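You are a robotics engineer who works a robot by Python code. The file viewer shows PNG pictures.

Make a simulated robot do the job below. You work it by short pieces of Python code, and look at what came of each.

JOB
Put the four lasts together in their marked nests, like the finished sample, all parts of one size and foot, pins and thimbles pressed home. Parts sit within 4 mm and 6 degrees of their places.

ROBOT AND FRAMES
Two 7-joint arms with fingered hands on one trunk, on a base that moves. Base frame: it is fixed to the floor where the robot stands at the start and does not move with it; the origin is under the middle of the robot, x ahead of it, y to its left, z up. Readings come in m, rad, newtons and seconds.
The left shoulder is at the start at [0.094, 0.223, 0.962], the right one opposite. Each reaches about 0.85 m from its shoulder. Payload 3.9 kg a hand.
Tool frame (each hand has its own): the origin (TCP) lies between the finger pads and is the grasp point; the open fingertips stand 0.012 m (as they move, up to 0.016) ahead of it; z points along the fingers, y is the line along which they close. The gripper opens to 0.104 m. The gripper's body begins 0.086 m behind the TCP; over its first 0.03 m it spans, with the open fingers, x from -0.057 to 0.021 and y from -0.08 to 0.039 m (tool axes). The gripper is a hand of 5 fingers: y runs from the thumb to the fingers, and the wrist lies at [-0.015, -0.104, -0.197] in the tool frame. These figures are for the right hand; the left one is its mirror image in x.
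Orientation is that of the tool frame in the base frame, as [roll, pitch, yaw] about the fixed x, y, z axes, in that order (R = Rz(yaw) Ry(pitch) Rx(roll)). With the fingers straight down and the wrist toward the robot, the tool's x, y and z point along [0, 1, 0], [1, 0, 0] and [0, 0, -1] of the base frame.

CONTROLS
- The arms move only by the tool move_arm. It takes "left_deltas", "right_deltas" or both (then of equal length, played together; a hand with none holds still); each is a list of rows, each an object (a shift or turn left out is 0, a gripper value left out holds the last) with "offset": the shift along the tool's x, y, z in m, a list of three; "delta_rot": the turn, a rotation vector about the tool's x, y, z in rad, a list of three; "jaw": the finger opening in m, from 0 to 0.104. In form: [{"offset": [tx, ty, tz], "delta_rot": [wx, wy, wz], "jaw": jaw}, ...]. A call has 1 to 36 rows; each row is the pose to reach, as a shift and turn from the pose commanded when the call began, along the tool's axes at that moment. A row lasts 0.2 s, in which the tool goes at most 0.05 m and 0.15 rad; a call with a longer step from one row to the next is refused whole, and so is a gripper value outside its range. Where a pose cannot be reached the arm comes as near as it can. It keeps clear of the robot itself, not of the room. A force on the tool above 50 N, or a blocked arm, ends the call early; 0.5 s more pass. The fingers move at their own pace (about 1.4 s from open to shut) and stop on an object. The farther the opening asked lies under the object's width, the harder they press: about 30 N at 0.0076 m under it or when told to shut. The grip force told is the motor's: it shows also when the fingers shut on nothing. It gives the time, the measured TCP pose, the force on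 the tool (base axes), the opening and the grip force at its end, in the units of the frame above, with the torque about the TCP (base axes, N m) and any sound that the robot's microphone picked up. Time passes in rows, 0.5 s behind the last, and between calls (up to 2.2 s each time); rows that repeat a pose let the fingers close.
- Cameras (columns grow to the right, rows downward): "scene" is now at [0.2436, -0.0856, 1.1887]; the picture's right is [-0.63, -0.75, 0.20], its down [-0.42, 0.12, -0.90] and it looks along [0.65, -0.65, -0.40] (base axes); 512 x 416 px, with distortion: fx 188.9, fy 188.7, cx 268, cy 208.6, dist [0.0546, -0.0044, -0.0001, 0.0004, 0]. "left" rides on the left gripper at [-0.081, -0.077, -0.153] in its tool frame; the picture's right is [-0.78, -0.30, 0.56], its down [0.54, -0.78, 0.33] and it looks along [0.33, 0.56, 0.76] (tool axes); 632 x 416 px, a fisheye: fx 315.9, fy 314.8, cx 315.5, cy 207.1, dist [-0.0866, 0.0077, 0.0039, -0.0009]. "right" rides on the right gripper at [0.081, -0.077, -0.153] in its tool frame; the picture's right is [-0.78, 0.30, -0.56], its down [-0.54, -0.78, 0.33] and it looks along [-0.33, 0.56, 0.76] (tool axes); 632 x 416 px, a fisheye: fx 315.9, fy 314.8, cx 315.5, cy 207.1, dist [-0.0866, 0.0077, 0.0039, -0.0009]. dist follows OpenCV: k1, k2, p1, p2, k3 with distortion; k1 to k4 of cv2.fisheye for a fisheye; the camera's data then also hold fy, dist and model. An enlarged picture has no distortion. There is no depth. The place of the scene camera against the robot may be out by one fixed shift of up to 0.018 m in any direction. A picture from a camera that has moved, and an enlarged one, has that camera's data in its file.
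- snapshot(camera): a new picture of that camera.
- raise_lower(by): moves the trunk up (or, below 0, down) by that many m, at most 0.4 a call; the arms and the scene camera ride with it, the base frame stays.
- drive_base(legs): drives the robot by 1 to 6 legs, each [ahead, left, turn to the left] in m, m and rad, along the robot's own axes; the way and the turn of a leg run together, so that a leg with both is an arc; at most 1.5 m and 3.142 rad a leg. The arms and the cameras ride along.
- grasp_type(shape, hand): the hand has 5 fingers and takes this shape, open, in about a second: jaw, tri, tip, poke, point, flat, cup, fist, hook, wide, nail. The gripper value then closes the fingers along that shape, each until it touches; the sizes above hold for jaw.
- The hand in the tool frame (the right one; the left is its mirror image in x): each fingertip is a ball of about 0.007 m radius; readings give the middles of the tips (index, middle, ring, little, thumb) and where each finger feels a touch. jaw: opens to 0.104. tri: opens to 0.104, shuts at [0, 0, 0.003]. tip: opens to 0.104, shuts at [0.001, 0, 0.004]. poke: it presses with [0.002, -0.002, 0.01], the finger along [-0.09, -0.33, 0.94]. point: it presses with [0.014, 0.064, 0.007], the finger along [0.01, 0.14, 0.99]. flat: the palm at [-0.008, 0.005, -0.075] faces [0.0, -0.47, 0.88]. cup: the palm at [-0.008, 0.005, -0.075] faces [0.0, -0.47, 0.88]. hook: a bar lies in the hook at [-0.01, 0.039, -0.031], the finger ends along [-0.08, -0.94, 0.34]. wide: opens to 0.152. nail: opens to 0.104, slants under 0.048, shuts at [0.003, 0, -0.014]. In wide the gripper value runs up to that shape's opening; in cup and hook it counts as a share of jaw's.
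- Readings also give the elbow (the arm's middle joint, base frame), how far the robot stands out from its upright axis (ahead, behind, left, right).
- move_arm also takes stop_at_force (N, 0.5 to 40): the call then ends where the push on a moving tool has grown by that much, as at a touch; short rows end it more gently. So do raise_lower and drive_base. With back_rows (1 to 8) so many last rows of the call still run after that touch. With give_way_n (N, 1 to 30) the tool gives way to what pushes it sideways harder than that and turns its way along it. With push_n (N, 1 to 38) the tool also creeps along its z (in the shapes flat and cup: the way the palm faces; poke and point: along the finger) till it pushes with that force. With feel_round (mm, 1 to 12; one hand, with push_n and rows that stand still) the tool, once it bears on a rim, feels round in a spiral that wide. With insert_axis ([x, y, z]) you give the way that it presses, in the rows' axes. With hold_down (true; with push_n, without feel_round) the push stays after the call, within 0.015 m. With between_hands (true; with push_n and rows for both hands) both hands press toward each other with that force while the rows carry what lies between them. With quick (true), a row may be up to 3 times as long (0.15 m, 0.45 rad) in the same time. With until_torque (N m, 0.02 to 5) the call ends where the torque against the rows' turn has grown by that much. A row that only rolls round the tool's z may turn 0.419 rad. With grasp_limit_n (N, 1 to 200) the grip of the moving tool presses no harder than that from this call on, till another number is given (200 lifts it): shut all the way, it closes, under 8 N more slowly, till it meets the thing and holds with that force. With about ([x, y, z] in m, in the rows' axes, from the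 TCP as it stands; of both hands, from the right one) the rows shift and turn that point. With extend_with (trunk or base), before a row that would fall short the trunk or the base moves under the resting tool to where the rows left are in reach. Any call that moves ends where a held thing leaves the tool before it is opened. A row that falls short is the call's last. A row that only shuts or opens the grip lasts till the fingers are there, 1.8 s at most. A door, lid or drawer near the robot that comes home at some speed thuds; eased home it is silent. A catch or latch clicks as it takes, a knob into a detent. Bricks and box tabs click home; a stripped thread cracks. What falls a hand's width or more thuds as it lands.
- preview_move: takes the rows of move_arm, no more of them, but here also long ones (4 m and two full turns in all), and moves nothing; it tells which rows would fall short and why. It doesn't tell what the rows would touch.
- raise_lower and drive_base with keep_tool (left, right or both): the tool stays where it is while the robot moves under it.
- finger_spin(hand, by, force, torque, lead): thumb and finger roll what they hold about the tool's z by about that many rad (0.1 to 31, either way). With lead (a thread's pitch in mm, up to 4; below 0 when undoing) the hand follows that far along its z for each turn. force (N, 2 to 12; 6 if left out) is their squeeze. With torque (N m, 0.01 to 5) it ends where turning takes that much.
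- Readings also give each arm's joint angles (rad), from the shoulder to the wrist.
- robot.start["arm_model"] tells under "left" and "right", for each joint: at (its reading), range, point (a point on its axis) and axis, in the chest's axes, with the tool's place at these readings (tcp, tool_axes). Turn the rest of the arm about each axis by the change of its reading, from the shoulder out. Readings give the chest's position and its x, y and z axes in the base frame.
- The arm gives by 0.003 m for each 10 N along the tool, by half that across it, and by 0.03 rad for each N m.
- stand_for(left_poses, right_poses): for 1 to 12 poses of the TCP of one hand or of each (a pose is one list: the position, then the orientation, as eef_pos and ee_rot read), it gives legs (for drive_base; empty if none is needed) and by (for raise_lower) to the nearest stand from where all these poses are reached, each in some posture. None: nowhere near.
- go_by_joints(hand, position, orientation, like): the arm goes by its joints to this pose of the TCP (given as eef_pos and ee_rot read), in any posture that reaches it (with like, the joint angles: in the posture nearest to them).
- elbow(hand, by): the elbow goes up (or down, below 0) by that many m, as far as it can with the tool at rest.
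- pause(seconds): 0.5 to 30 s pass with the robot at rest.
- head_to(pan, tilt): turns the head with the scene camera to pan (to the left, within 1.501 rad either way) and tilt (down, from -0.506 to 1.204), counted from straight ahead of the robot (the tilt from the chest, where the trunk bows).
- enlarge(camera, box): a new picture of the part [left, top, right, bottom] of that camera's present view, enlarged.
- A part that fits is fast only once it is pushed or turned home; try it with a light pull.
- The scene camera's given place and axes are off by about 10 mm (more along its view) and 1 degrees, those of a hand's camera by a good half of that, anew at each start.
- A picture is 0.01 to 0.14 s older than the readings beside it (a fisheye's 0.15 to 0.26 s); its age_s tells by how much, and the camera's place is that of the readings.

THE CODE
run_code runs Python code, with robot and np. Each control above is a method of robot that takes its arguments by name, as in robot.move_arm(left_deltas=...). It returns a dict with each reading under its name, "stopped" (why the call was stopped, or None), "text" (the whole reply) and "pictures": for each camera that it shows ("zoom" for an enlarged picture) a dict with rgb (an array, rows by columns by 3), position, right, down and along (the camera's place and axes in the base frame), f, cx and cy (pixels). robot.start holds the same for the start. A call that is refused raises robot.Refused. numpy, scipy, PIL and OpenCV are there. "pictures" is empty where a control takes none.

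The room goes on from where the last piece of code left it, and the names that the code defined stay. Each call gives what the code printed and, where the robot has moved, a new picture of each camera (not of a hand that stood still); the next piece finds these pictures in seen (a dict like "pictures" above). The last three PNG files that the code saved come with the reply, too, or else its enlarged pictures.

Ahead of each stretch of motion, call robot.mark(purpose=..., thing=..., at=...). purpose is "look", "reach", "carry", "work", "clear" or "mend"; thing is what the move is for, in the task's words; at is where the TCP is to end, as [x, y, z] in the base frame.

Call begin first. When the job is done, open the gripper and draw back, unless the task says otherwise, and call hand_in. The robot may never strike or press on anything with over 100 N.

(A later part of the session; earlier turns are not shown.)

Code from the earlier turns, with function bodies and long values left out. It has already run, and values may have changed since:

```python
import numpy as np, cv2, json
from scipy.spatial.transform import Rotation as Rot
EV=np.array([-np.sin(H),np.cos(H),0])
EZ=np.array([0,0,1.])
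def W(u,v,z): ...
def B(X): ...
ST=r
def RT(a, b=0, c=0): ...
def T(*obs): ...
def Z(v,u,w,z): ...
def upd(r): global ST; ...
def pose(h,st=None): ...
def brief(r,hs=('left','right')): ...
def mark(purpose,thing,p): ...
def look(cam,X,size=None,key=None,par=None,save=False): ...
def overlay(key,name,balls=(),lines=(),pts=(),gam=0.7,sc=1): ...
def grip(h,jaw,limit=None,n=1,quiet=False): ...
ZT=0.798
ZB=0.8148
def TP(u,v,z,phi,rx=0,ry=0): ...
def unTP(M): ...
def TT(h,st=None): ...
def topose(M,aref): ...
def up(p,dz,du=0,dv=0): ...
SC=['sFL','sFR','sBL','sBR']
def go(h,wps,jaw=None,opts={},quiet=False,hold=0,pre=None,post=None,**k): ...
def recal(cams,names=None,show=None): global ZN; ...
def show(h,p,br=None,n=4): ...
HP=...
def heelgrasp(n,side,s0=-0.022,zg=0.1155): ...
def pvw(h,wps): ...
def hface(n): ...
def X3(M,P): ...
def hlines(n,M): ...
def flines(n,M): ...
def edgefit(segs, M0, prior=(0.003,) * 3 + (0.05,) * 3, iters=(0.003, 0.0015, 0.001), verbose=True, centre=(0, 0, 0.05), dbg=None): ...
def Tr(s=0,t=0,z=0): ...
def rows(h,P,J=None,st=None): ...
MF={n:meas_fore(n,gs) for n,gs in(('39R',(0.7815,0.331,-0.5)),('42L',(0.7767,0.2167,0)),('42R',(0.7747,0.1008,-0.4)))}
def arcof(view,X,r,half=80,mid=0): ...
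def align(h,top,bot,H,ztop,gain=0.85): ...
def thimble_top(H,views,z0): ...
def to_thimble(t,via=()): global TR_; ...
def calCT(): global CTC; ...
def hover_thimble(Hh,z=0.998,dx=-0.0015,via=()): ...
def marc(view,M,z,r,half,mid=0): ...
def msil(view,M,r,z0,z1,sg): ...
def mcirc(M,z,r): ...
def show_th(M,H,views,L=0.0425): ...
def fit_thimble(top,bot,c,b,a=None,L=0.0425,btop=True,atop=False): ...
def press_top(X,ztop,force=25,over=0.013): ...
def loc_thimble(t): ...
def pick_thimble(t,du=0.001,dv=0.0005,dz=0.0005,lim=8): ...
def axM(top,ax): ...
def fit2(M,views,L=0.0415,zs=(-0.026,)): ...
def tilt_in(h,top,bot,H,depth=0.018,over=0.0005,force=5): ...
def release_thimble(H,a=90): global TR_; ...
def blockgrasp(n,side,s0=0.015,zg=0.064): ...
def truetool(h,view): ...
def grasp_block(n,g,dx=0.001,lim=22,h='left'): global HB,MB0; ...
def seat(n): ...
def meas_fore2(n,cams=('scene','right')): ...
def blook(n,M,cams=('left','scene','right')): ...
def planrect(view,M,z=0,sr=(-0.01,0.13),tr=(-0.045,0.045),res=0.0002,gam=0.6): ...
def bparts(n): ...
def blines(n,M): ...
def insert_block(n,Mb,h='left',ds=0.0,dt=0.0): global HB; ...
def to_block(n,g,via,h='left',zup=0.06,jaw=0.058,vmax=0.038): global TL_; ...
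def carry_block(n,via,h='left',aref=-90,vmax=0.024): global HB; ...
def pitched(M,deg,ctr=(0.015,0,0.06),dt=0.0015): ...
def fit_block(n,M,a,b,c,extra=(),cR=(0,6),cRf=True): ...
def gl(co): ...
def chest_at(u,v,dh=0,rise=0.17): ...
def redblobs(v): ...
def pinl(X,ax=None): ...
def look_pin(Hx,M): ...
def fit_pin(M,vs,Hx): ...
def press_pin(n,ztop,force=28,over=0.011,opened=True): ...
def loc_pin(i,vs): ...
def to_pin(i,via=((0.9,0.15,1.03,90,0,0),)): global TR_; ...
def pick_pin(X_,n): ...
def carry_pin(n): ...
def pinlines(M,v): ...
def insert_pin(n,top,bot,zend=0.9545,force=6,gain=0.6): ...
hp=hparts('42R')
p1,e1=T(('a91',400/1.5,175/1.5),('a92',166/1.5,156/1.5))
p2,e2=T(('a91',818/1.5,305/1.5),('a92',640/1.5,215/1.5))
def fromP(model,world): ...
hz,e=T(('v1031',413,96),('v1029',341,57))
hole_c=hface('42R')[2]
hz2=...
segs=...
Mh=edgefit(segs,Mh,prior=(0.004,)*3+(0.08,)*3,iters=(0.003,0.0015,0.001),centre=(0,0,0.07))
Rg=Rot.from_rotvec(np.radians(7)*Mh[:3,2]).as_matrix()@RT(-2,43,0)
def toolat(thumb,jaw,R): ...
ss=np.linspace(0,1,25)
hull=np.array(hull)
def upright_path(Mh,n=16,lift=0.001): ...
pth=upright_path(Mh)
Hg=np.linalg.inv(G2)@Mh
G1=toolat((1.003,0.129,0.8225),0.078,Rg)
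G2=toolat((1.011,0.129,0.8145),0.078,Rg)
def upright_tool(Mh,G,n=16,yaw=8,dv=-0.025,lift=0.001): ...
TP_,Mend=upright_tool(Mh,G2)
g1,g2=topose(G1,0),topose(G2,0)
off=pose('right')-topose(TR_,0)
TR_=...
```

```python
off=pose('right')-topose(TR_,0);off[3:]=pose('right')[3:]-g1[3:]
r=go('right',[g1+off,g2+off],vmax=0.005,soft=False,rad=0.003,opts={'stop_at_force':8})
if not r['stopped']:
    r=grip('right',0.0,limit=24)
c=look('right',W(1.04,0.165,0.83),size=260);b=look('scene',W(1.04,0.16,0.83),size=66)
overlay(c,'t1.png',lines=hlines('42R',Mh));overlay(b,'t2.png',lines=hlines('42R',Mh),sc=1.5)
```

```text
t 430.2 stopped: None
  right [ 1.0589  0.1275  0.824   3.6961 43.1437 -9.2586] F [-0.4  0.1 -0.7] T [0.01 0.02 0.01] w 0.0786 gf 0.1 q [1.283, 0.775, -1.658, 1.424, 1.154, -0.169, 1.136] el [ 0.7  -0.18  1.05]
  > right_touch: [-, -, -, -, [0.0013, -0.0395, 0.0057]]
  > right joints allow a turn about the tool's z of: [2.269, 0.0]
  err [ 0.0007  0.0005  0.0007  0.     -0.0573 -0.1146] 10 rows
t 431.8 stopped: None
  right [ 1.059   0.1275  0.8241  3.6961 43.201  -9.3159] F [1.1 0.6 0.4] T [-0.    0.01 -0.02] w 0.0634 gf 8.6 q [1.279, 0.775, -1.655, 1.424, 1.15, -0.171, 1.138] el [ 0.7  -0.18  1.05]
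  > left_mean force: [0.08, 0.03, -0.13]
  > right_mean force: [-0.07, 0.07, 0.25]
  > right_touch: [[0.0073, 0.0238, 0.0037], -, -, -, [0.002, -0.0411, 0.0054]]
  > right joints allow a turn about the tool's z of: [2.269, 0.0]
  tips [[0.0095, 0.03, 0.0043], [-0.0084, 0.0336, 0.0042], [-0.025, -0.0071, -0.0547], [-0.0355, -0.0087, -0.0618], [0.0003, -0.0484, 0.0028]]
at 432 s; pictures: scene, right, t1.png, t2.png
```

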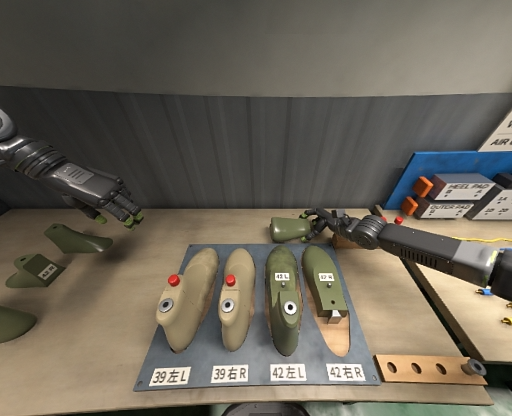

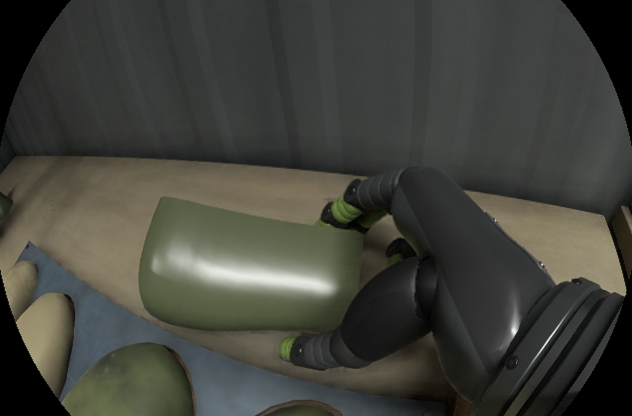

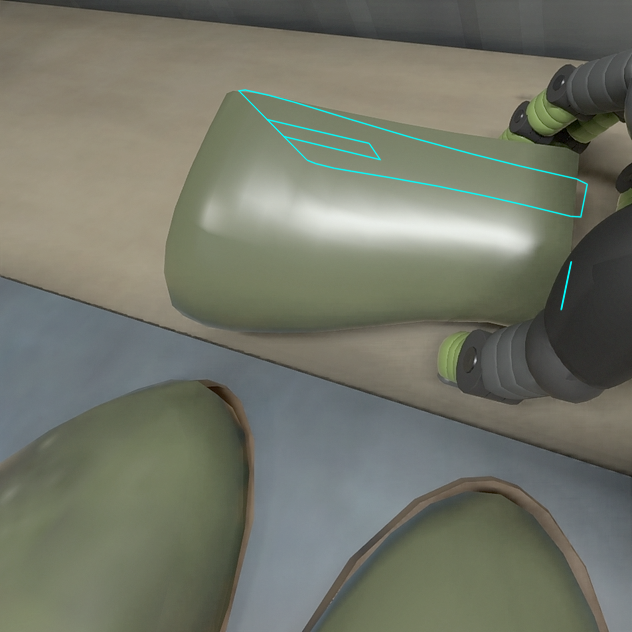

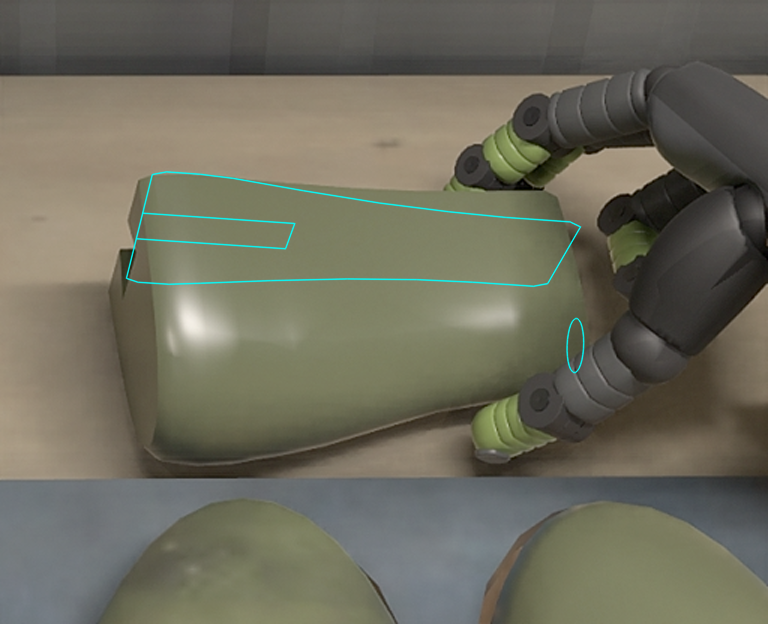

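```python
r=grip('right',0.0,n=2)
recal(['right','scene'],names=SC+['b42L','b42R'])
c=look('right',W(1.04,0.165,0.83),size=260);b=look('scene',W(1.04,0.16,0.83),size=66)
overlay(c,'t1.png',lines=hlines('42R',Mh),sc=1.3);overlay(b,'t2.png',lines=hlines('42R',Mh),sc=1.5)
```

```text
t 432.7 stopped: None
  right [ 1.0586  0.1276  0.8241  3.7534 43.201  -9.2013] F [-1.3 -0.6  0. ] T [0.01 0.   0.08] w 0.0586 gf 23.9 q [1.283, 0.775, -1.658, 1.424, 1.155, -0.171, 1.134] el [ 0.7  -0.18  1.05]
  > left_mean force: [-0.01, -0.24, 0.0]
  > right_mean force: [-0.72, 0.45, 0.14]
  > right_touch: [[0.0076, 0.0238, 0.0041], [-0.0104, 0.0267, 0.0032], -, -, [0.0008, -0.04, 0.004]]
  > right joints allow a turn about the tool's z of: [2.269, 0.0]
  tips [[0.0074, 0.0292, 0.0035], [-0.0085, 0.031, 0.0032], [-0.0248, -0.0073, -0.0621], [-0.036, -0.0071, -0.0682], [-0.0005, -0.0445, 0.0025]]
GOAL {'39L': array([0.7827, 0.4472]), '39R': array([0.7813, 0.3313]), '42L': array([0.7756, 0.2179]), '42R': array([0.7745, 0.1021])} PHI -0.53 dz 0.0012 scale 0.9984929297299497
6 obs; shots [array([0., 0., 0., 0., 0., 0.]), array([ 0.2,  0.1,  0.1, -0.1,  0.1,  0.2])]
at 433 s; pictures: scene, right, t1.png, t2.png
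```

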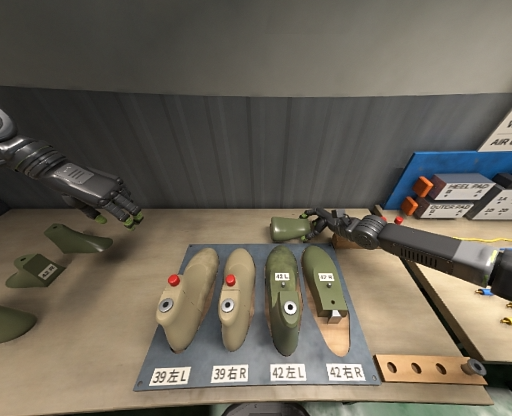

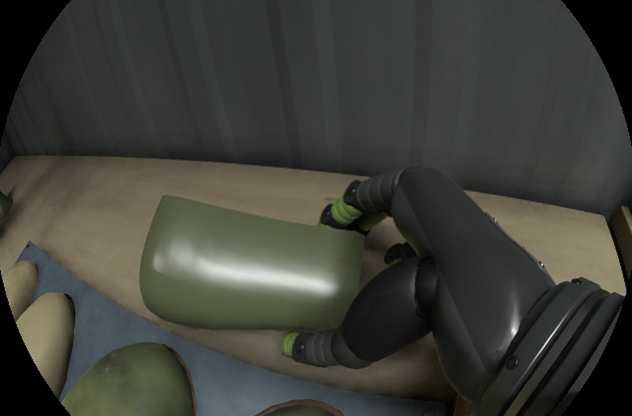

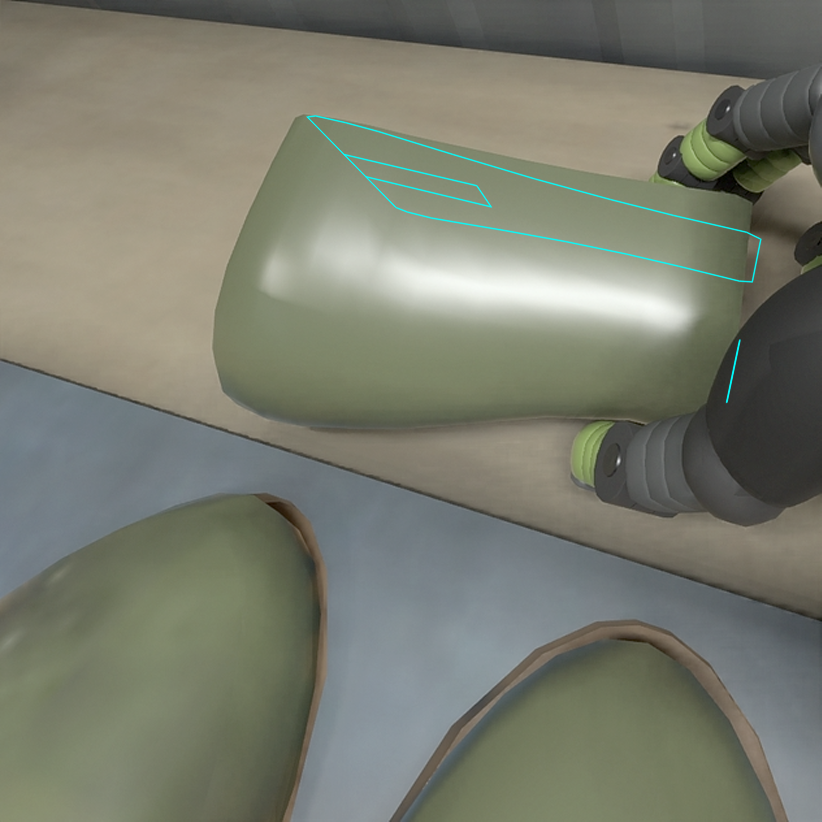

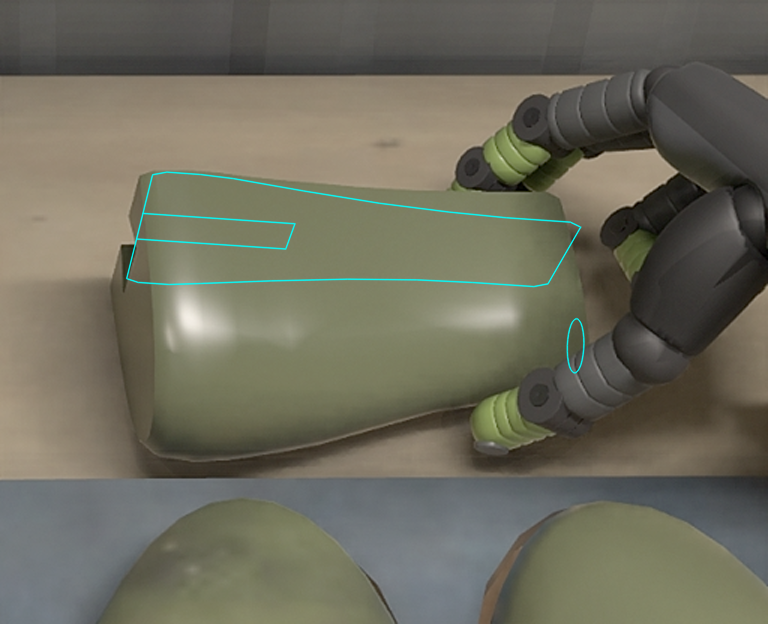

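```python
c_=X3(Mh,[-0.03,0,0.0])[0];D=np.eye(4);D[:3,:3]=Rot.from_euler('z',7,degrees=True).as_matrix();D[:3,3]=c_-D[:3,:3]@c_+0.001*EV
segs=[(c,hp['L']),(b,hp['L']),(b,np.array([[0,0.031,0],[0,0.010,0]])),(b,np.array([[0,-0.010,0],[0,-0.031,0]])),(c,np.array([[-0.002,0.018,0.134],[-0.02,0.0175,0.134]])),(c,np.array([[-0.002,0.031,0.0],[-0.02,0.030,0.0]]))]
Mh2=edgefit(segs,D@Mh,prior=(0.004,)*3+(0.05,)*3,iters=(0.004,0.002,0.001),centre=(0,0,0.07))
print('origin',B(Mh2[:3,3]),'s',B(Mh2[:3,0]),'t',B(Mh2[:3,1]),'z',B(Mh2[:3,2]),'low',X3(Mh2,hull)[:,2].min())
print('touch in heel frame',X3(np.linalg.inv(Mh2)@TT('right'),np.array([x for x in ST['right_touch'] if x is not None])))
overlay(c,'t1.png',lines=hlines('42R',Mh2),sc=1.3);overlay(b,'t2.png',lines=hlines('42R',Mh2),sc=1.5)
TP_,Mend=upright_tool(Mh2,TT('right'),n=24,yaw=3,dv=-0.025);print(np.array(TP_[2::3]).round(3),unTP(Mend));pvw('right',TP_)
```

```text
fit [  1.0728   0.2387   0.8375   3.1714  95.1611 -14.8295] sd [0.0003 0.0009 0.0003 0.0114 0.0096 0.0308]
   res [('v1262', 90, -0.28), ('v1263', 90, 0.1), ('v1263', 13, -0.13), ('v1263', 13, -0.08), ('v1262', 11, 0.29), ('v1262', 11, -0.06)]
origin [1.0728 0.2387 0.8375] s [0.9652 0.0535 0.2559] t [-0.2495 -0.1039  0.9628] z [ 0.0781 -0.9931 -0.087 ] low 0.7966232967803165
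touch in heel frame [[ 0.0015  0.0003  0.1046]
 [ 0.0014 -0.0101  0.1196]
 [-0.0625  0.0047  0.1029]]
[[  1.057   0.135   0.846   1.456  31.356  -7.757]
 [  1.055   0.147   0.867  -0.311  19.478  -6.949]
 [  1.054   0.162   0.885  -1.823   7.585  -6.548]
 [  1.053   0.18    0.899  -3.022  -4.315  -6.462]
 [  1.054   0.195   0.909  -3.751 -16.213  -6.678]
 [  1.054   0.211   0.915  -4.465 -28.101  -7.253]
 [  1.055   0.228   0.915  -5.711 -39.966  -8.355]
 [  1.056   0.249   0.911  -8.266 -51.782 -10.397]] [1.0793 0.2498 0.8002 7.4957 0.     0.    ]
every row is in reach
at 433 s; pictures: scene, t1.png, t2.png
```

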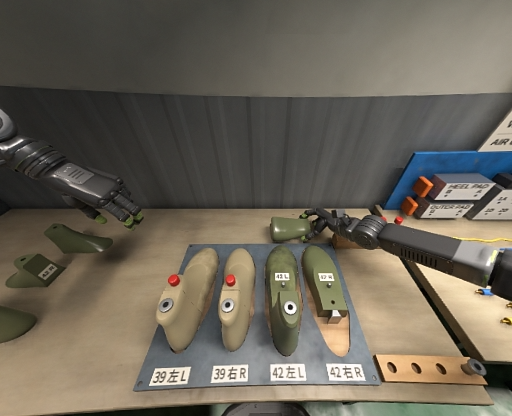

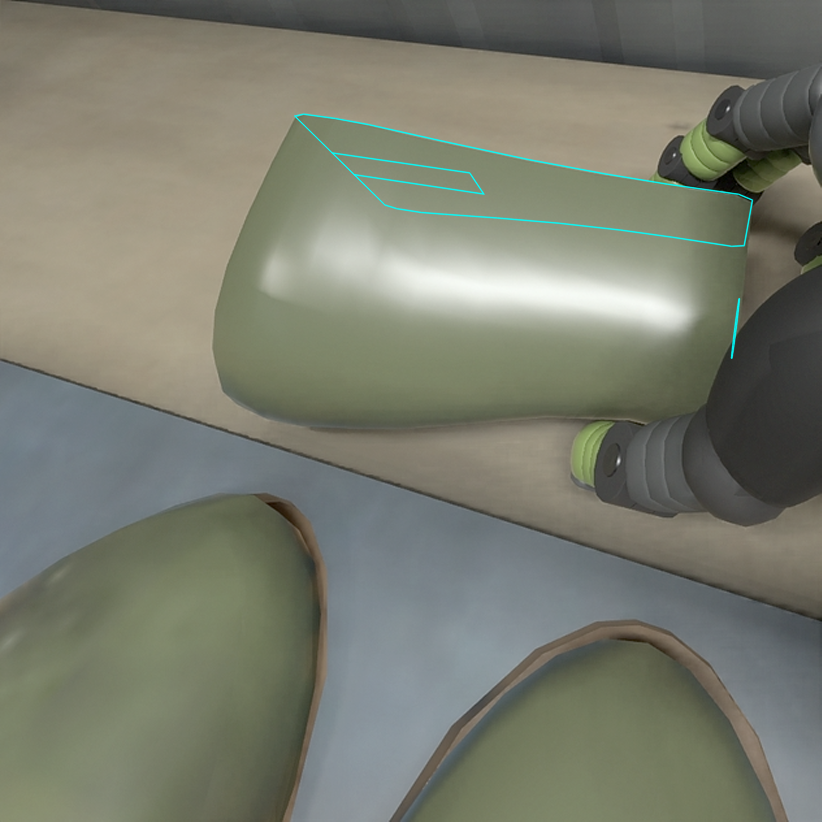

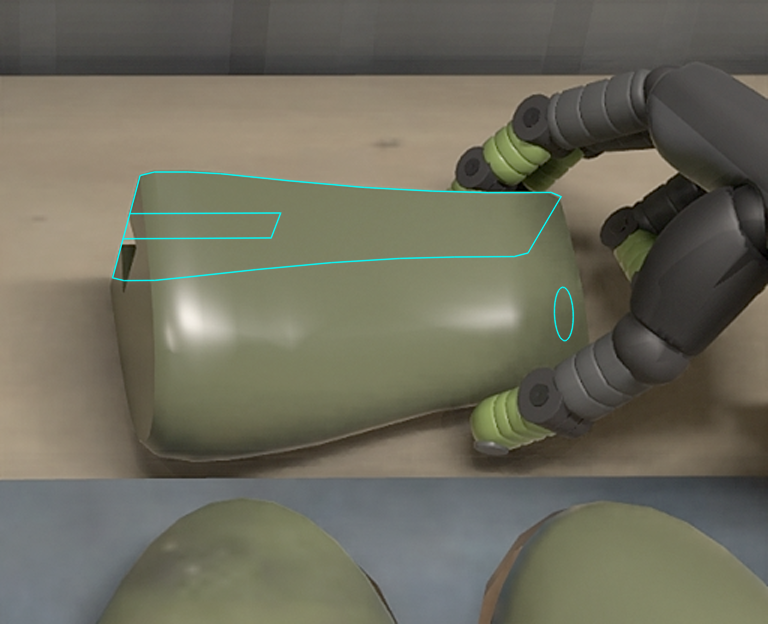

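```python
HG=np.linalg.inv(TT('right'))@Mh2
mark('mend','toppled heel 42R',TP_[-1])
r=go('right',TP_,vmax=0.0085,wmax=0.075,rad=0.0,ramp=6) if False else None
Pall=np.array([pose('right')]+TP_);v_=np.minimum(np.minimum((np.arange(30)+1)/7,1),(30-np.arange(30))/4.5);t_=np.cumsum(v_)/v_.sum()*(len(Pall)-1)
Pi=np.stack([np.interp(t_,np.arange(len(Pall)),Pall[:,j]) for j in range(6)],1)
r=upd(robot.move_arm(right_deltas=rows('right',list(Pi)+[Pi[-1]])));brief(r,('right',))
recal(['right','scene','left'],names=SC+['b42L','b42R'])
M=TT('right')@HG;X=X3(M,[-0.03,0,0.06])[0];vs=[look('right',X,size=300),look('scene',X,size=70),look('left',X,size=110)]
for i,v in enumerate(vs):
    if v:overlay(v,'t%d.png'%(i+1),lines=hlines('42R',M))
```

```text
t 439.2 stopped: None
  right [  1.0558   0.2507   0.9136  -9.1955 -51.6808 -11.2639] F [-1.8  2.3  8.4] T [ 0.07 -0.05  0.03] w 0.0579 gf 24.1 q [1.52, -0.271, -1.796, 0.827, 0.532, -1.733, 0.86] el [0.78 0.14 1.1 ]
  > right_touch: [[0.0079, 0.0242, 0.0043], [-0.0096, 0.0269, 0.004], -, -, [-0.0002, -0.0401, 0.0041]]
  > right joints allow a turn about the tool's z of: [0.349, -1.396]
GOAL {'39L': array([0.7827, 0.4472]), '39R': array([0.7813, 0.3313]), '42L': array([0.7756, 0.2179]), '42R': array([0.7745, 0.1021])} PHI -0.53 dz 0.0013 scale 0.9984806811065724
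15 obs; shots [array([0., 0., 0., 0., 0., 0.]), array([0.2, 0.1, 0.1, 0.1, 0.1, 0.1]), array([-0.3,  0.5, -0. ,  0.8, -0.2,  0.2])]
at 439 s; pictures: scene, right, t1.png, t2.png, t3.png
```

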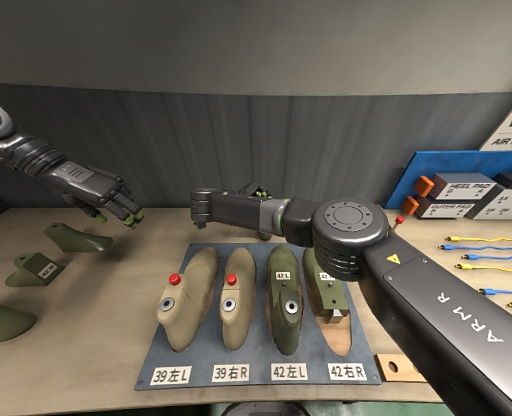

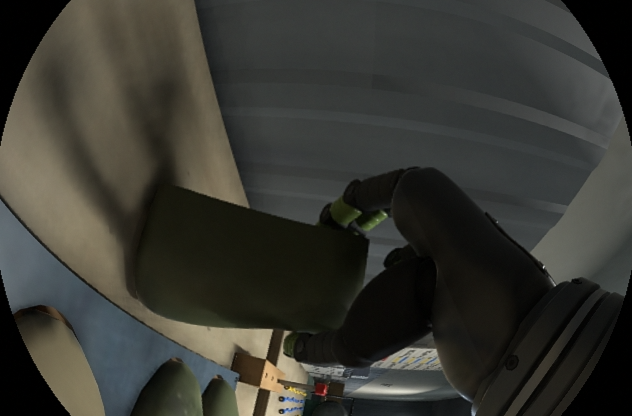

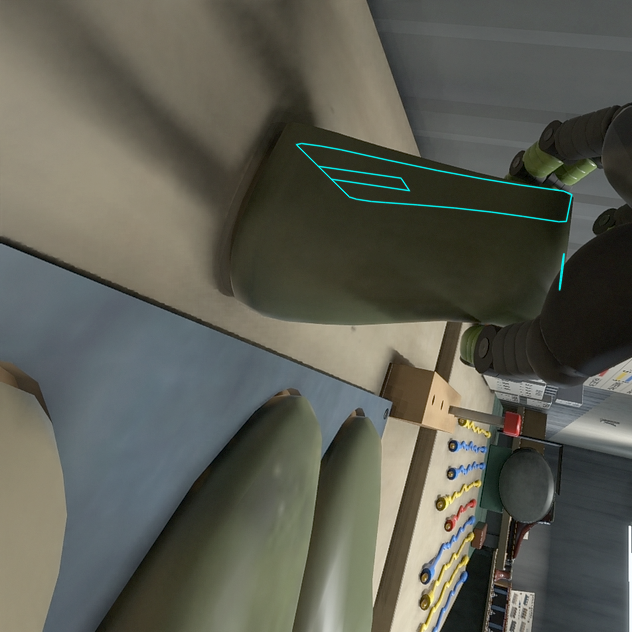

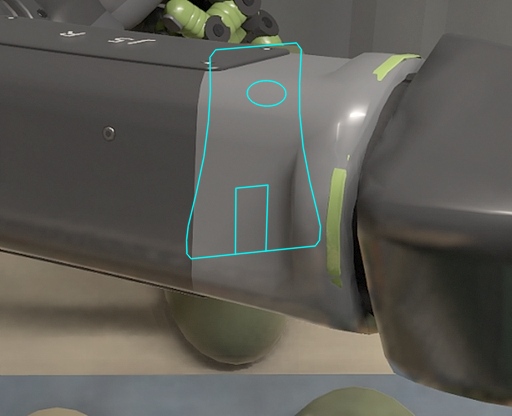

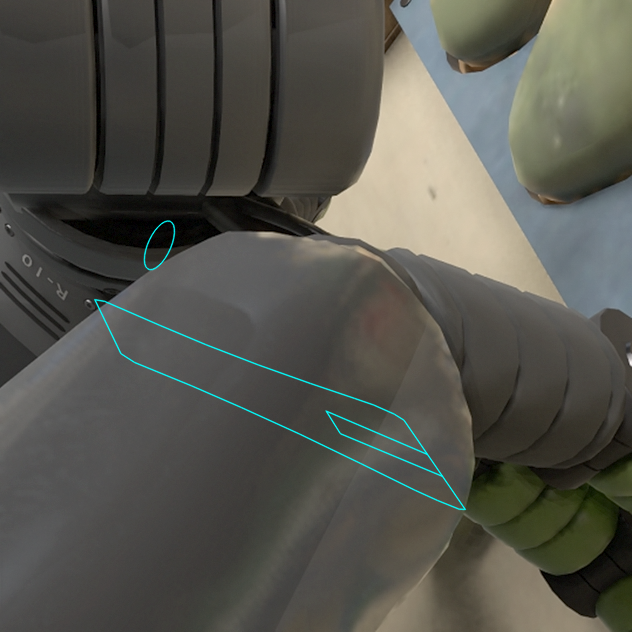

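```python
p=pose('right');mark('clear','heel 42R',up(p,0.06))
R_=rows('right',[up(p,0.001),up(p,0.002),up(p,0.0025),up(p,0.0025),up(p,0.0025),up(p,0.0025),up(p,0.0025)],[None,None,0.064,0.07,0.078,0.086,0.086])
r=upd(robot.move_arm(right_deltas=R_));brief(r,('right',));print(np.array(ST['right_fingertips'])[[0,1,4]])
c=look('right',X,size=300);overlay(c,'t1.png',lines=hlines('42R',M),gam=0.55)
```

```text
t 442.3 stopped: None
  right [  1.0558   0.2475   0.9132  -8.5079 -51.7381 -10.5764] F [-1.   0.2  1. ] T [-0.01  0.02  0.01] w 0.0863 gf 0.0 q [1.478, -0.257, -1.717, 0.836, 0.442, -1.754, 0.822] el [0.78 0.14 1.09]
  > left_mean force: [-0.2, 0.03, -0.18]
  > right_mean force: [-0.12, 0.17, -0.08]
  > right joints allow a turn about the tool's z of: [0.349, -1.396]
[[ 0.0091  0.0497  0.0038]
 [-0.0092  0.0502  0.0041]
 [-0.0006 -0.0507  0.0029]]
at 442 s; pictures: scene, right, t1.png
```

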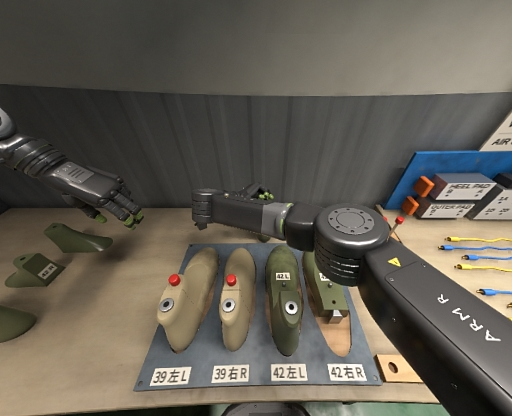

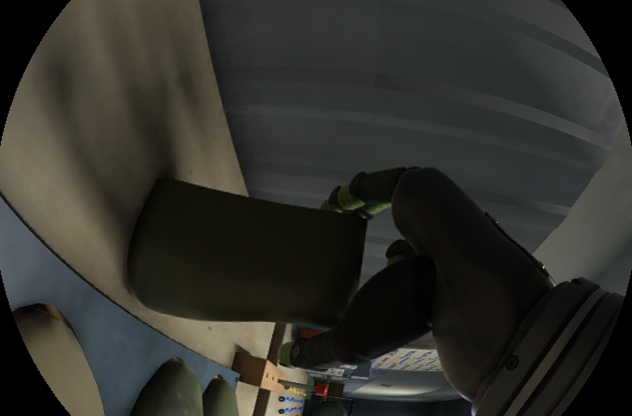

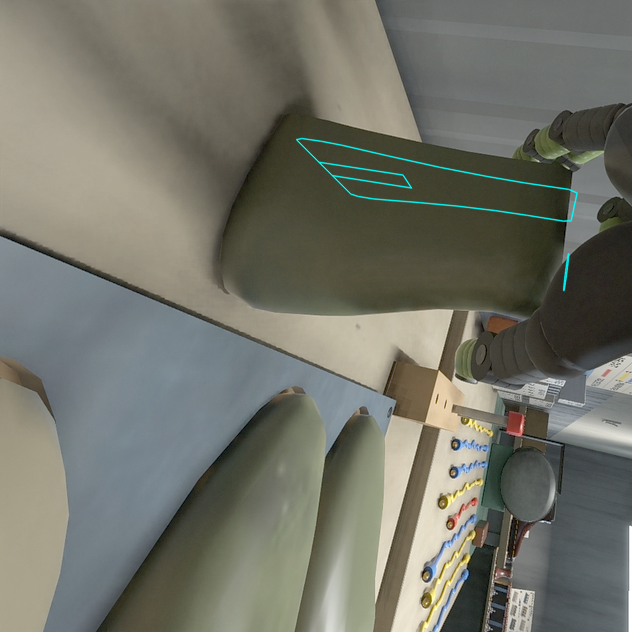

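```python
p=pose('right');g0=np.array([1.063,0.25,0.962,97,0,0])
wps=[up(p,0.06,0.002),(1.05,0.245,0.99,25,-28,-4),(1.058,0.25,0.985,85,-3,0),g0]
mark('reach','heel 42R',up(g0,-0.055))
if pvw('right',wps+[up(g0,-0.055)]):
    go('right',wps,jaw=0.066,jaw_span=(0.35,0.9),vmax=0.02,wmax=0.135,rad=0.02,ramp=3,hold=1)
    recal(['right','scene','left'],names=SC+['b42L','b42R'])
    M=TP(1.087,0.252,ZT,8);X=X3(M,[-0.03,0,0.08])[0];vs=[look('right',X,size=220),look('scene',X,size=60),look('left',X,size=110)]
    for i,v in enumerate(vs):
        if v:overlay(v,'t%d.png'%(i+1),lines=hlines('42R',M))
```

```text
every row is in reach
t 446.9 stopped: None
  right [ 1.0635  0.2495  0.9607 96.6298  0.      0.1485] F [-0.9 -0.1  0. ] T [-0.    0.01  0.02] w 0.0653 gf 0.1 q [1.576, -0.021, -1.077, 0.391, 1.709, -1.532, -1.309] el [0.8  0.06 1.13]
  > right joints allow a turn about the tool's z of: [2.967, 0.0]
  err [ 0.0005 -0.0005 -0.0013 -0.3702  0.      0.1485] 23 rows
GOAL {'39L': array([0.7827, 0.4472]), '39R': array([0.7813, 0.3313]), '42L': array([0.7755, 0.2179]), '42R': array([0.7745, 0.1021])} PHI -0.52 dz 0.0013 scale 0.998483872186905
18 obs; shots [array([-0.9, -0.8,  1. ,  0.2,  0.1, -0. ]), array([0.1, 0.1, 0.2, 0. , 0. , 0.1]), array([0.2, 0.5, 0.2, 0.6, 0.4, 0.4])]
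at 447 s; pictures: scene, right, t1.png, t2.png, t3.png
```

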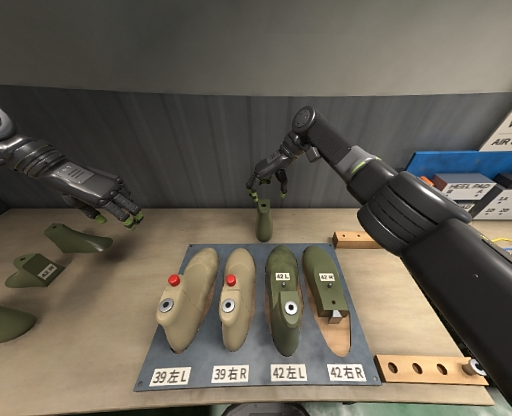

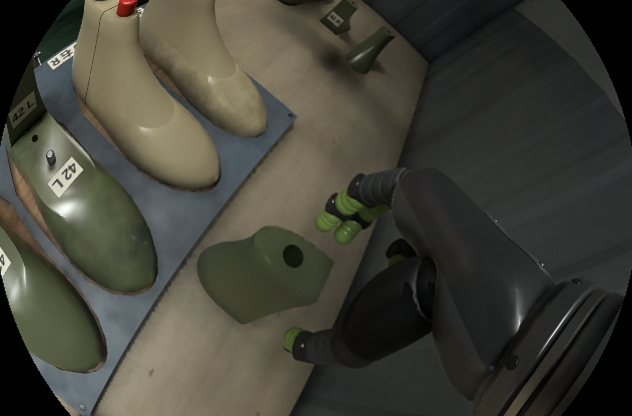

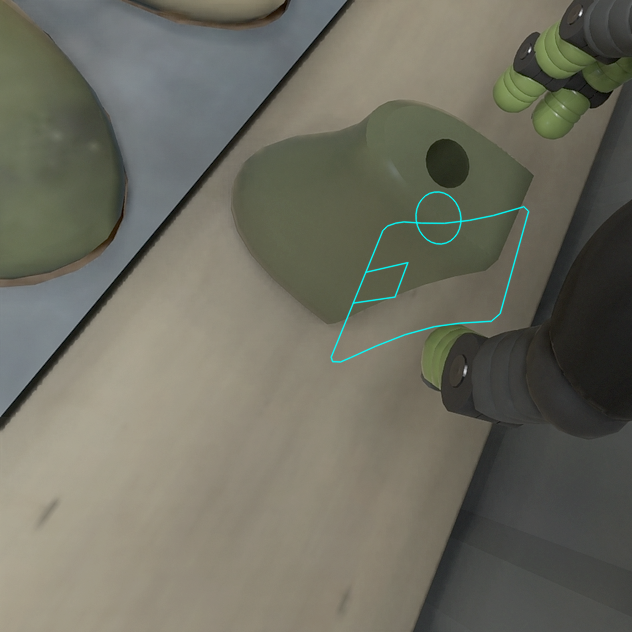

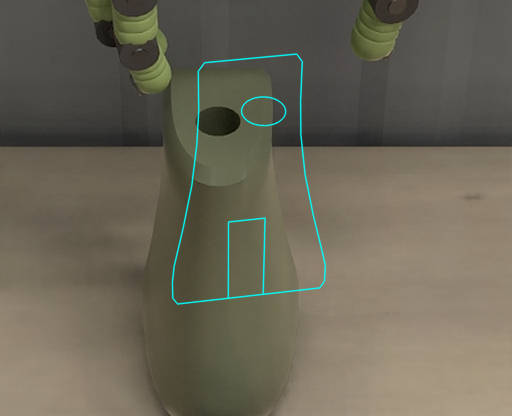

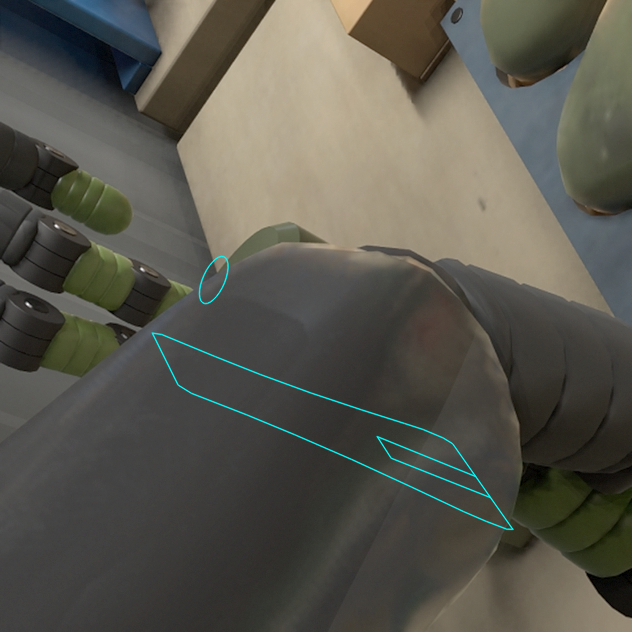

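```python
c,b,a=vs;hz,e=T((c,447,163),(b,217,121));cr,e2=T((c,532,176),(b,173,72));c2=Z(c,330,324,ZT+0.002);print(hz,e,cr,e2,c2)
M=fromP([hole_c,hp['L'][-1],hp['R'][1]],[W(*hz),W(*cr),W(*c2)]);F=unTP(M);print(F);M=TP(F[0],F[1],ZT+0.0005,F[3])
M=edgefit([(c,hp['hole']),(b,hp['hole']),(c,hp['R']),(c,hp['top']),(b,hp['top'])],M,prior=(0.003,0.003,0.0007,0.003,0.003,0.06),iters=(0.003,0.0015,0.001))
HP['42R']=M
for i,v in enumerate((c,b)):overlay(v,'t%d.png'%(i+1),lines=hlines('42R',M))
g=heelgrasp('42R',90,-0.024,0.108);print(g);TR_=truetool('right',c);print(topose(TR_,97))
pvw('right',[up(g,0.05),g,up(g,0.06)])
```

```text
[1.0493 0.2651 0.9337] [0.1 0.1] [1.0804 0.282  0.9324] [0.6 0.6] [1.0827 0.231  0.8013]
[ 1.0821  0.2657  0.7986  0.5054  0.5546 -0.4916]
fit [ 1.0806  0.2646  0.8     0.3746 -0.1036  0.0594] sd [0.0003 0.0005 0.0002 0.0038 0.003  0.0107]
   res [('v1300', 34, -0.11), ('v1301', 34, -0.07), ('v1300', 90, 0.05), ('v1300', 23, -0.07), ('v1301', 23, 0.04)]
[ 1.0566  0.2644  0.9073 90.3746  0.      0.    ]
[ 1.0634  0.2503  0.9615 96.6459  0.0623  0.1544]
every row is in reach
at 447 s; pictures: scene, t1.png, t2.png
```

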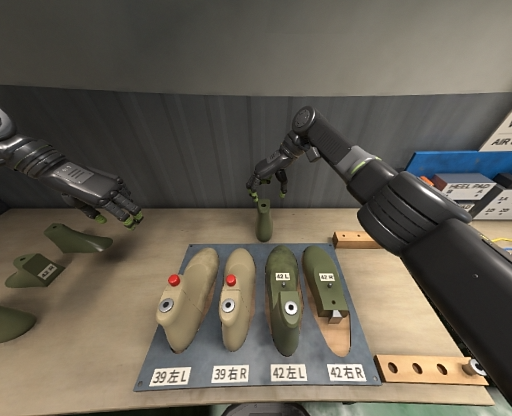

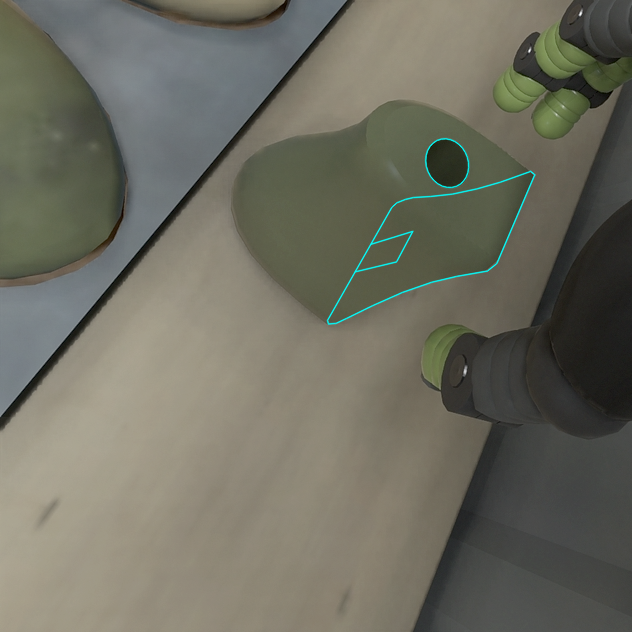

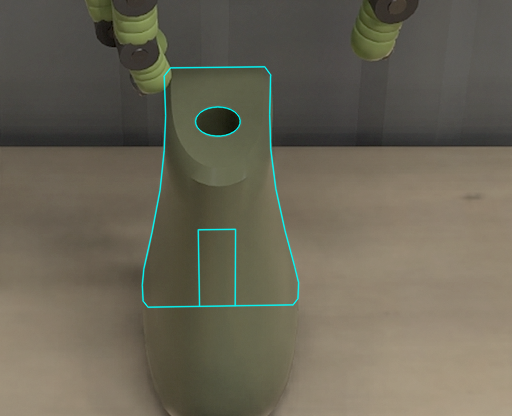

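```python
for bb in(0,-5,-9):
    print(bb);show('right',np.r_[g[:4],bb,0],br=-1,n=1);show('right',(0.7492,0.1015,0.918,89,bb,0),br=-1,n=1)
```

```text
0
    [ 1.56  0.09 -1.54  0.63  2.11 -1.23 -1.18] 0.5 [0.8  0.03 1.12]
    [ 1.47  1.22 -1.5   2.3   1.82 -0.99 -0.6 ] 1.02 [ 0.6  -0.26  1.12]
-5
    [ 1.55  0.18 -1.51  0.81  2.01 -1.13 -1.12] 0.58 [0.8  0.   1.12]
    [ 1.49  1.25 -1.52  2.36  1.74 -0.93 -0.58] 1.05 [ 0.59 -0.26  1.13]
-9
    [ 1.57  0.23 -1.57  0.93  2.01 -1.03 -1.09] 0.63 [ 0.79 -0.02  1.12]
    [ 1.49  1.28 -1.53  2.41  1.66 -0.89 -0.56] 1.04 [ 0.58 -0.26  1.13]
at 447 s; pictures: none, as the robot has not moved
```

```python
g=heelgrasp('42R',90,-0.0235,0.108);g[4]=-2;off=pose('right')-topose(TR_,97);gg=g+off+np.r_[0,0.0008,0,0,0,0]
go('right',[up(gg,0.047),gg],vmax=0.013,wmax=0.06,rad=0.006,quiet=True)
r=grip('right',0.0,limit=200)
r=grip('right',0.0,quiet=True) if r['right_gripper_force']<25 else r
HOLD=np.linalg.inv(TT('right'))@HP['42R']
mark('carry','heel 42R',(0.7497,0.1015,0.98))
p=pose('right');r=go('right',[up(p,0.009,-0.001)],vmax=0.002,soft=False,ramp=3)
M=TT('right')@HOLD;X=X3(M,[-0.03,0,0.07])[0]
for i,v in enumerate([look('right',X,size=220),look('scene',X,size=60)]):overlay(v,'t%d.png'%(i+1),lines=hlines('42R',M))
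```

```text
t 450.6 stopped: None
  right [ 1.0571  0.2662  0.9064 90.4992 -2.1772 -0.0913] F [ 0.  -0.6  1.1] T [-0.03 -0.   -0.01] w 0.0387 gf 30.1 q [1.422, 0.098, -1.129, 0.712, 1.665, -1.323, -1.105] el [0.79 0.02 1.08]
  > left_mean force: [0.02, -0.01, 0.12]
  > right_mean force: [0.06, 0.12, 0.2]
  > right_touch: [[0.0084, 0.0231, 0.005], [-0.0093, 0.023, 0.0039], -, -, [0.0, -0.0229, 0.0039]]
  > right joints allow a turn about the tool's z of: [2.793, -0.175]
  tips [[0.008, 0.026, 0.004], [-0.0092, 0.0264, 0.003], [-0.0253, -0.0076, -0.0579], [-0.0366, -0.0078, -0.0632], [-0.0001, -0.0273, 0.0025]]
t 452.4 stopped: None
  right [ 1.0554  0.2655  0.9151 90.4992 -2.2345 -0.0913] F [-0.4  0.1 -3.7] T [-0.    0.01 -0.01] w 0.0338 gf 29.5 q [1.431, 0.108, -1.124, 0.74, 1.663, -1.333, -1.084] el [0.79 0.02 1.08]
  > right_touch: [[0.0084, 0.0217, 0.0051], [-0.009, 0.0228, 0.0047], -, -, [0.0004, -0.0228, 0.0047]]
  > right joints allow a turn about the tool's z of: [2.967, -0.175]
  err [-0.0007 -0.0006 -0.0003 -0.     -0.0573 -0.    ] 7 rows
at 452 s; pictures: scene, right, t1.png, t2.png
```

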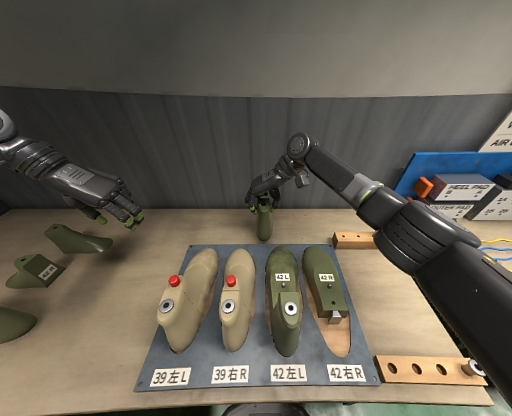

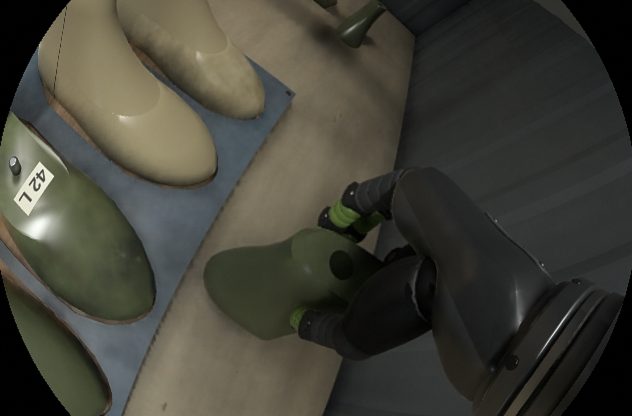

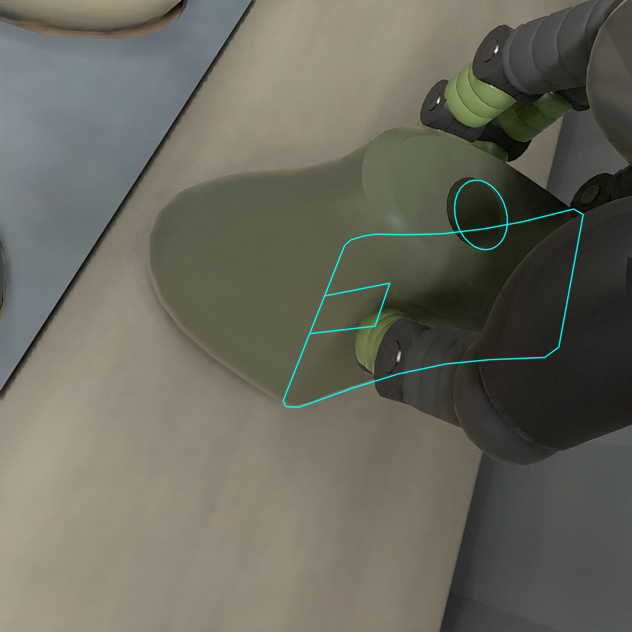

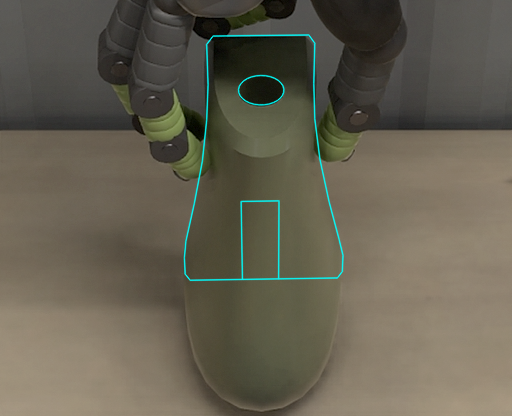

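```python
MF['42R']=TP(0.7729,0.1016,0.8091,-0.85)
tg=topose(MF['42R']@Tr(-0.002,0,0.059)@np.linalg.inv(HOLD),90);p=pose('right');print(tg)
wps=[up(p,0.06,-0.01),(0.98,0.19,1.005,90,-2,0),up(tg,0.022,0.08),up(tg,0.012),tg]
if pvw('right',wps+[up(tg,-0.063)]):
    r=go('right',wps,vmax=0.022,ramp=7,hold=1,rad=0.03)
    recal(['left','scene','right'],names=SC+['b42L','b42R'])
    M=TT('right')@HOLD;a=look('left',X3(M,[0,0,0.035])[0],size=60);b=look('scene',X3(M,[-0.01,0,0.07])[0],size=75);c=look('right',X3(M,[0,0,0.07])[0],size=200)
    for k,nm in((a,'t1.png'),(b,'t2.png'),(c,'t3.png')):
        if k:overlay(k,nm,lines=hlines('42R',M)+flines('42R',MF['42R']))
```

```text
[ 0.7473  0.1035  0.9745 89.2705 -2.2369 -0.1948]
every row is in reach
t 458.5 stopped: None
  right [ 0.7496  0.1033  0.9757 89.4105 -2.3491  0.0233] F [ 0.3  0.7 -3.5] T [-0.01 -0.03 -0.04] w 0.0336 gf 30.0 q [1.176, 1.141, -0.922, 2.328, 1.834, -1.264, -0.461] el [ 0.61 -0.25  1.09]
  > right_touch: [[0.0087, 0.0221, 0.0045], [-0.0093, 0.0238, 0.0046], -, -, [-0.0003, -0.023, 0.0044]]
  > right joints allow a turn about the tool's z of: [0.349, -3.142]
  err [ 0.0023 -0.0002  0.0012  0.1401 -0.1123  0.2182] 27 rows
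GOAL {'39L': array([0.7827, 0.4472]), '39R': array([0.7813, 0.3313]), '42L': array([0.7756, 0.2179]), '42R': array([0.7745, 0.1021])} PHI -0.53 dz 0.0013 scale 0.9984344301401262
37 obs; shots [array([-0.5,  0.5,  0.4, -0.8,  1.2,  0.9]), array([ 0. ,  0.1,  0.1, -0.1,  0. ,  0.1]), array([-1.2,  0.1,  0.5,  1.2, -0. , -0.2])]
at 458 s; pictures: scene, right, t1.png, t2.png, t3.png
```

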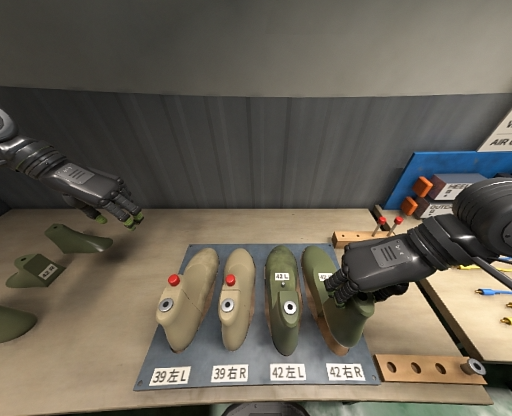

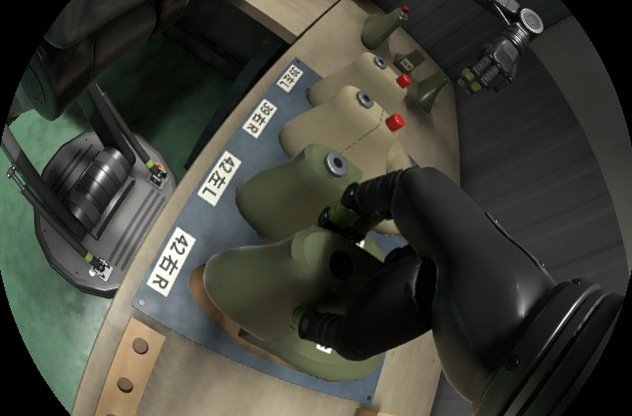

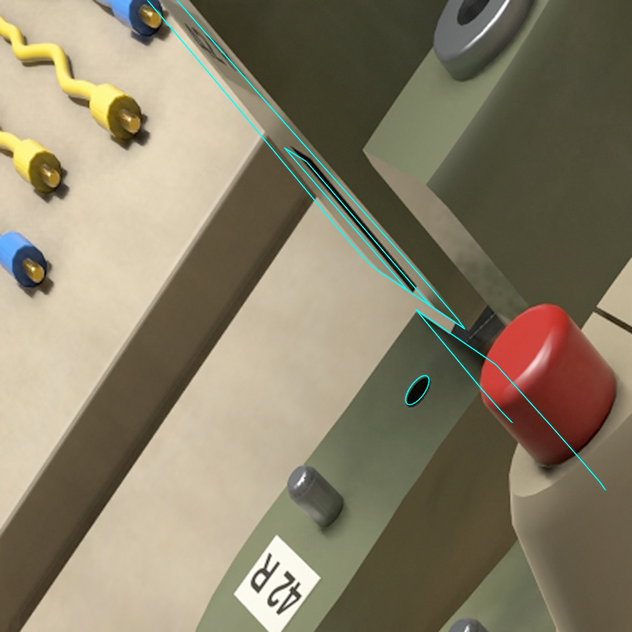

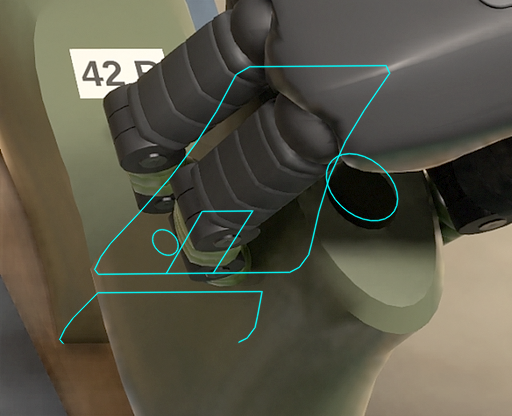

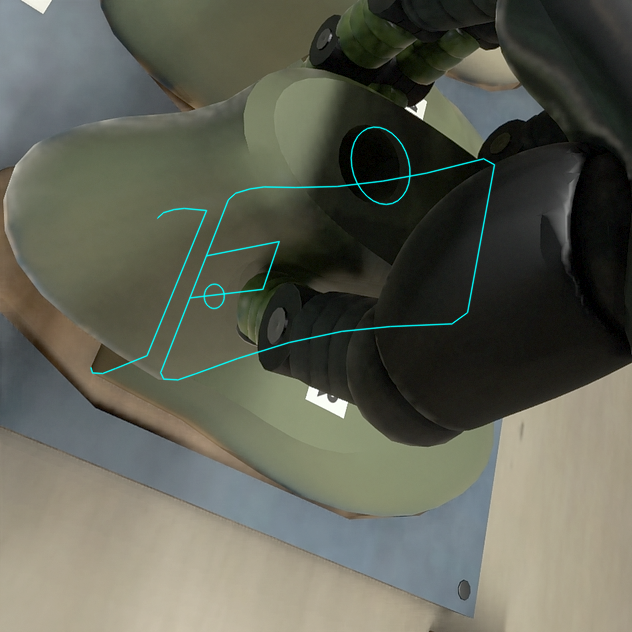

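```python
segs=[(c,hp['R'][1:5]),(c,hp['hole']),(b,hp['hole']),(b,hp['L'][1:5]),(a,hp['L'][1:8]),(a,hp['R'][1:8]),(a,hp['slot']),(a,np.array([[0,-0.010,0],[0,-0.030,0]])),(a,np.array([[0,0.010,0],[0,0.029,0]]))]
M3=edgefit(segs,pitched(M,-0.7,ctr=(0,0,0),dt=0)@Tr(-0.0005,0,0),iters=(0.002,0.0012,0.0008))
D=np.linalg.inv(MF['42R'])@M3;print('rel',D[:3,3],Rot.from_matrix(D[:3,:3]).as_rotvec(degrees=True))
for k,nm in((a,'t1.png'),(b,'t2.png'),(c,'t3.png')):overlay(k,nm,lines=hlines('42R',M3)+flines('42R',MF['42R']),sc=1.3)
```

```text
fit [ 0.7731  0.102   0.8686 -1.0075  0.289  -0.8994] sd [0.0001 0.0003 0.0004 0.0037 0.0023 0.0031]
   res [('v1330', 28, -0.72), ('v1330', 34, -0.09), ('v1329', 34, 0.14), ('v1329', 28, 0.46), ('v1328', 59, -0.19), ('v1328', 55, -0.15), ('v1328', 70, 0.03), ('v1328', 11, 0.02), ('v1328', 12, 0.0)]
rel [0.0002 0.0004 0.0595] [ 0.2878 -0.8998 -0.1552]
at 458 s; pictures: t1.png, t2.png, t3.png
```

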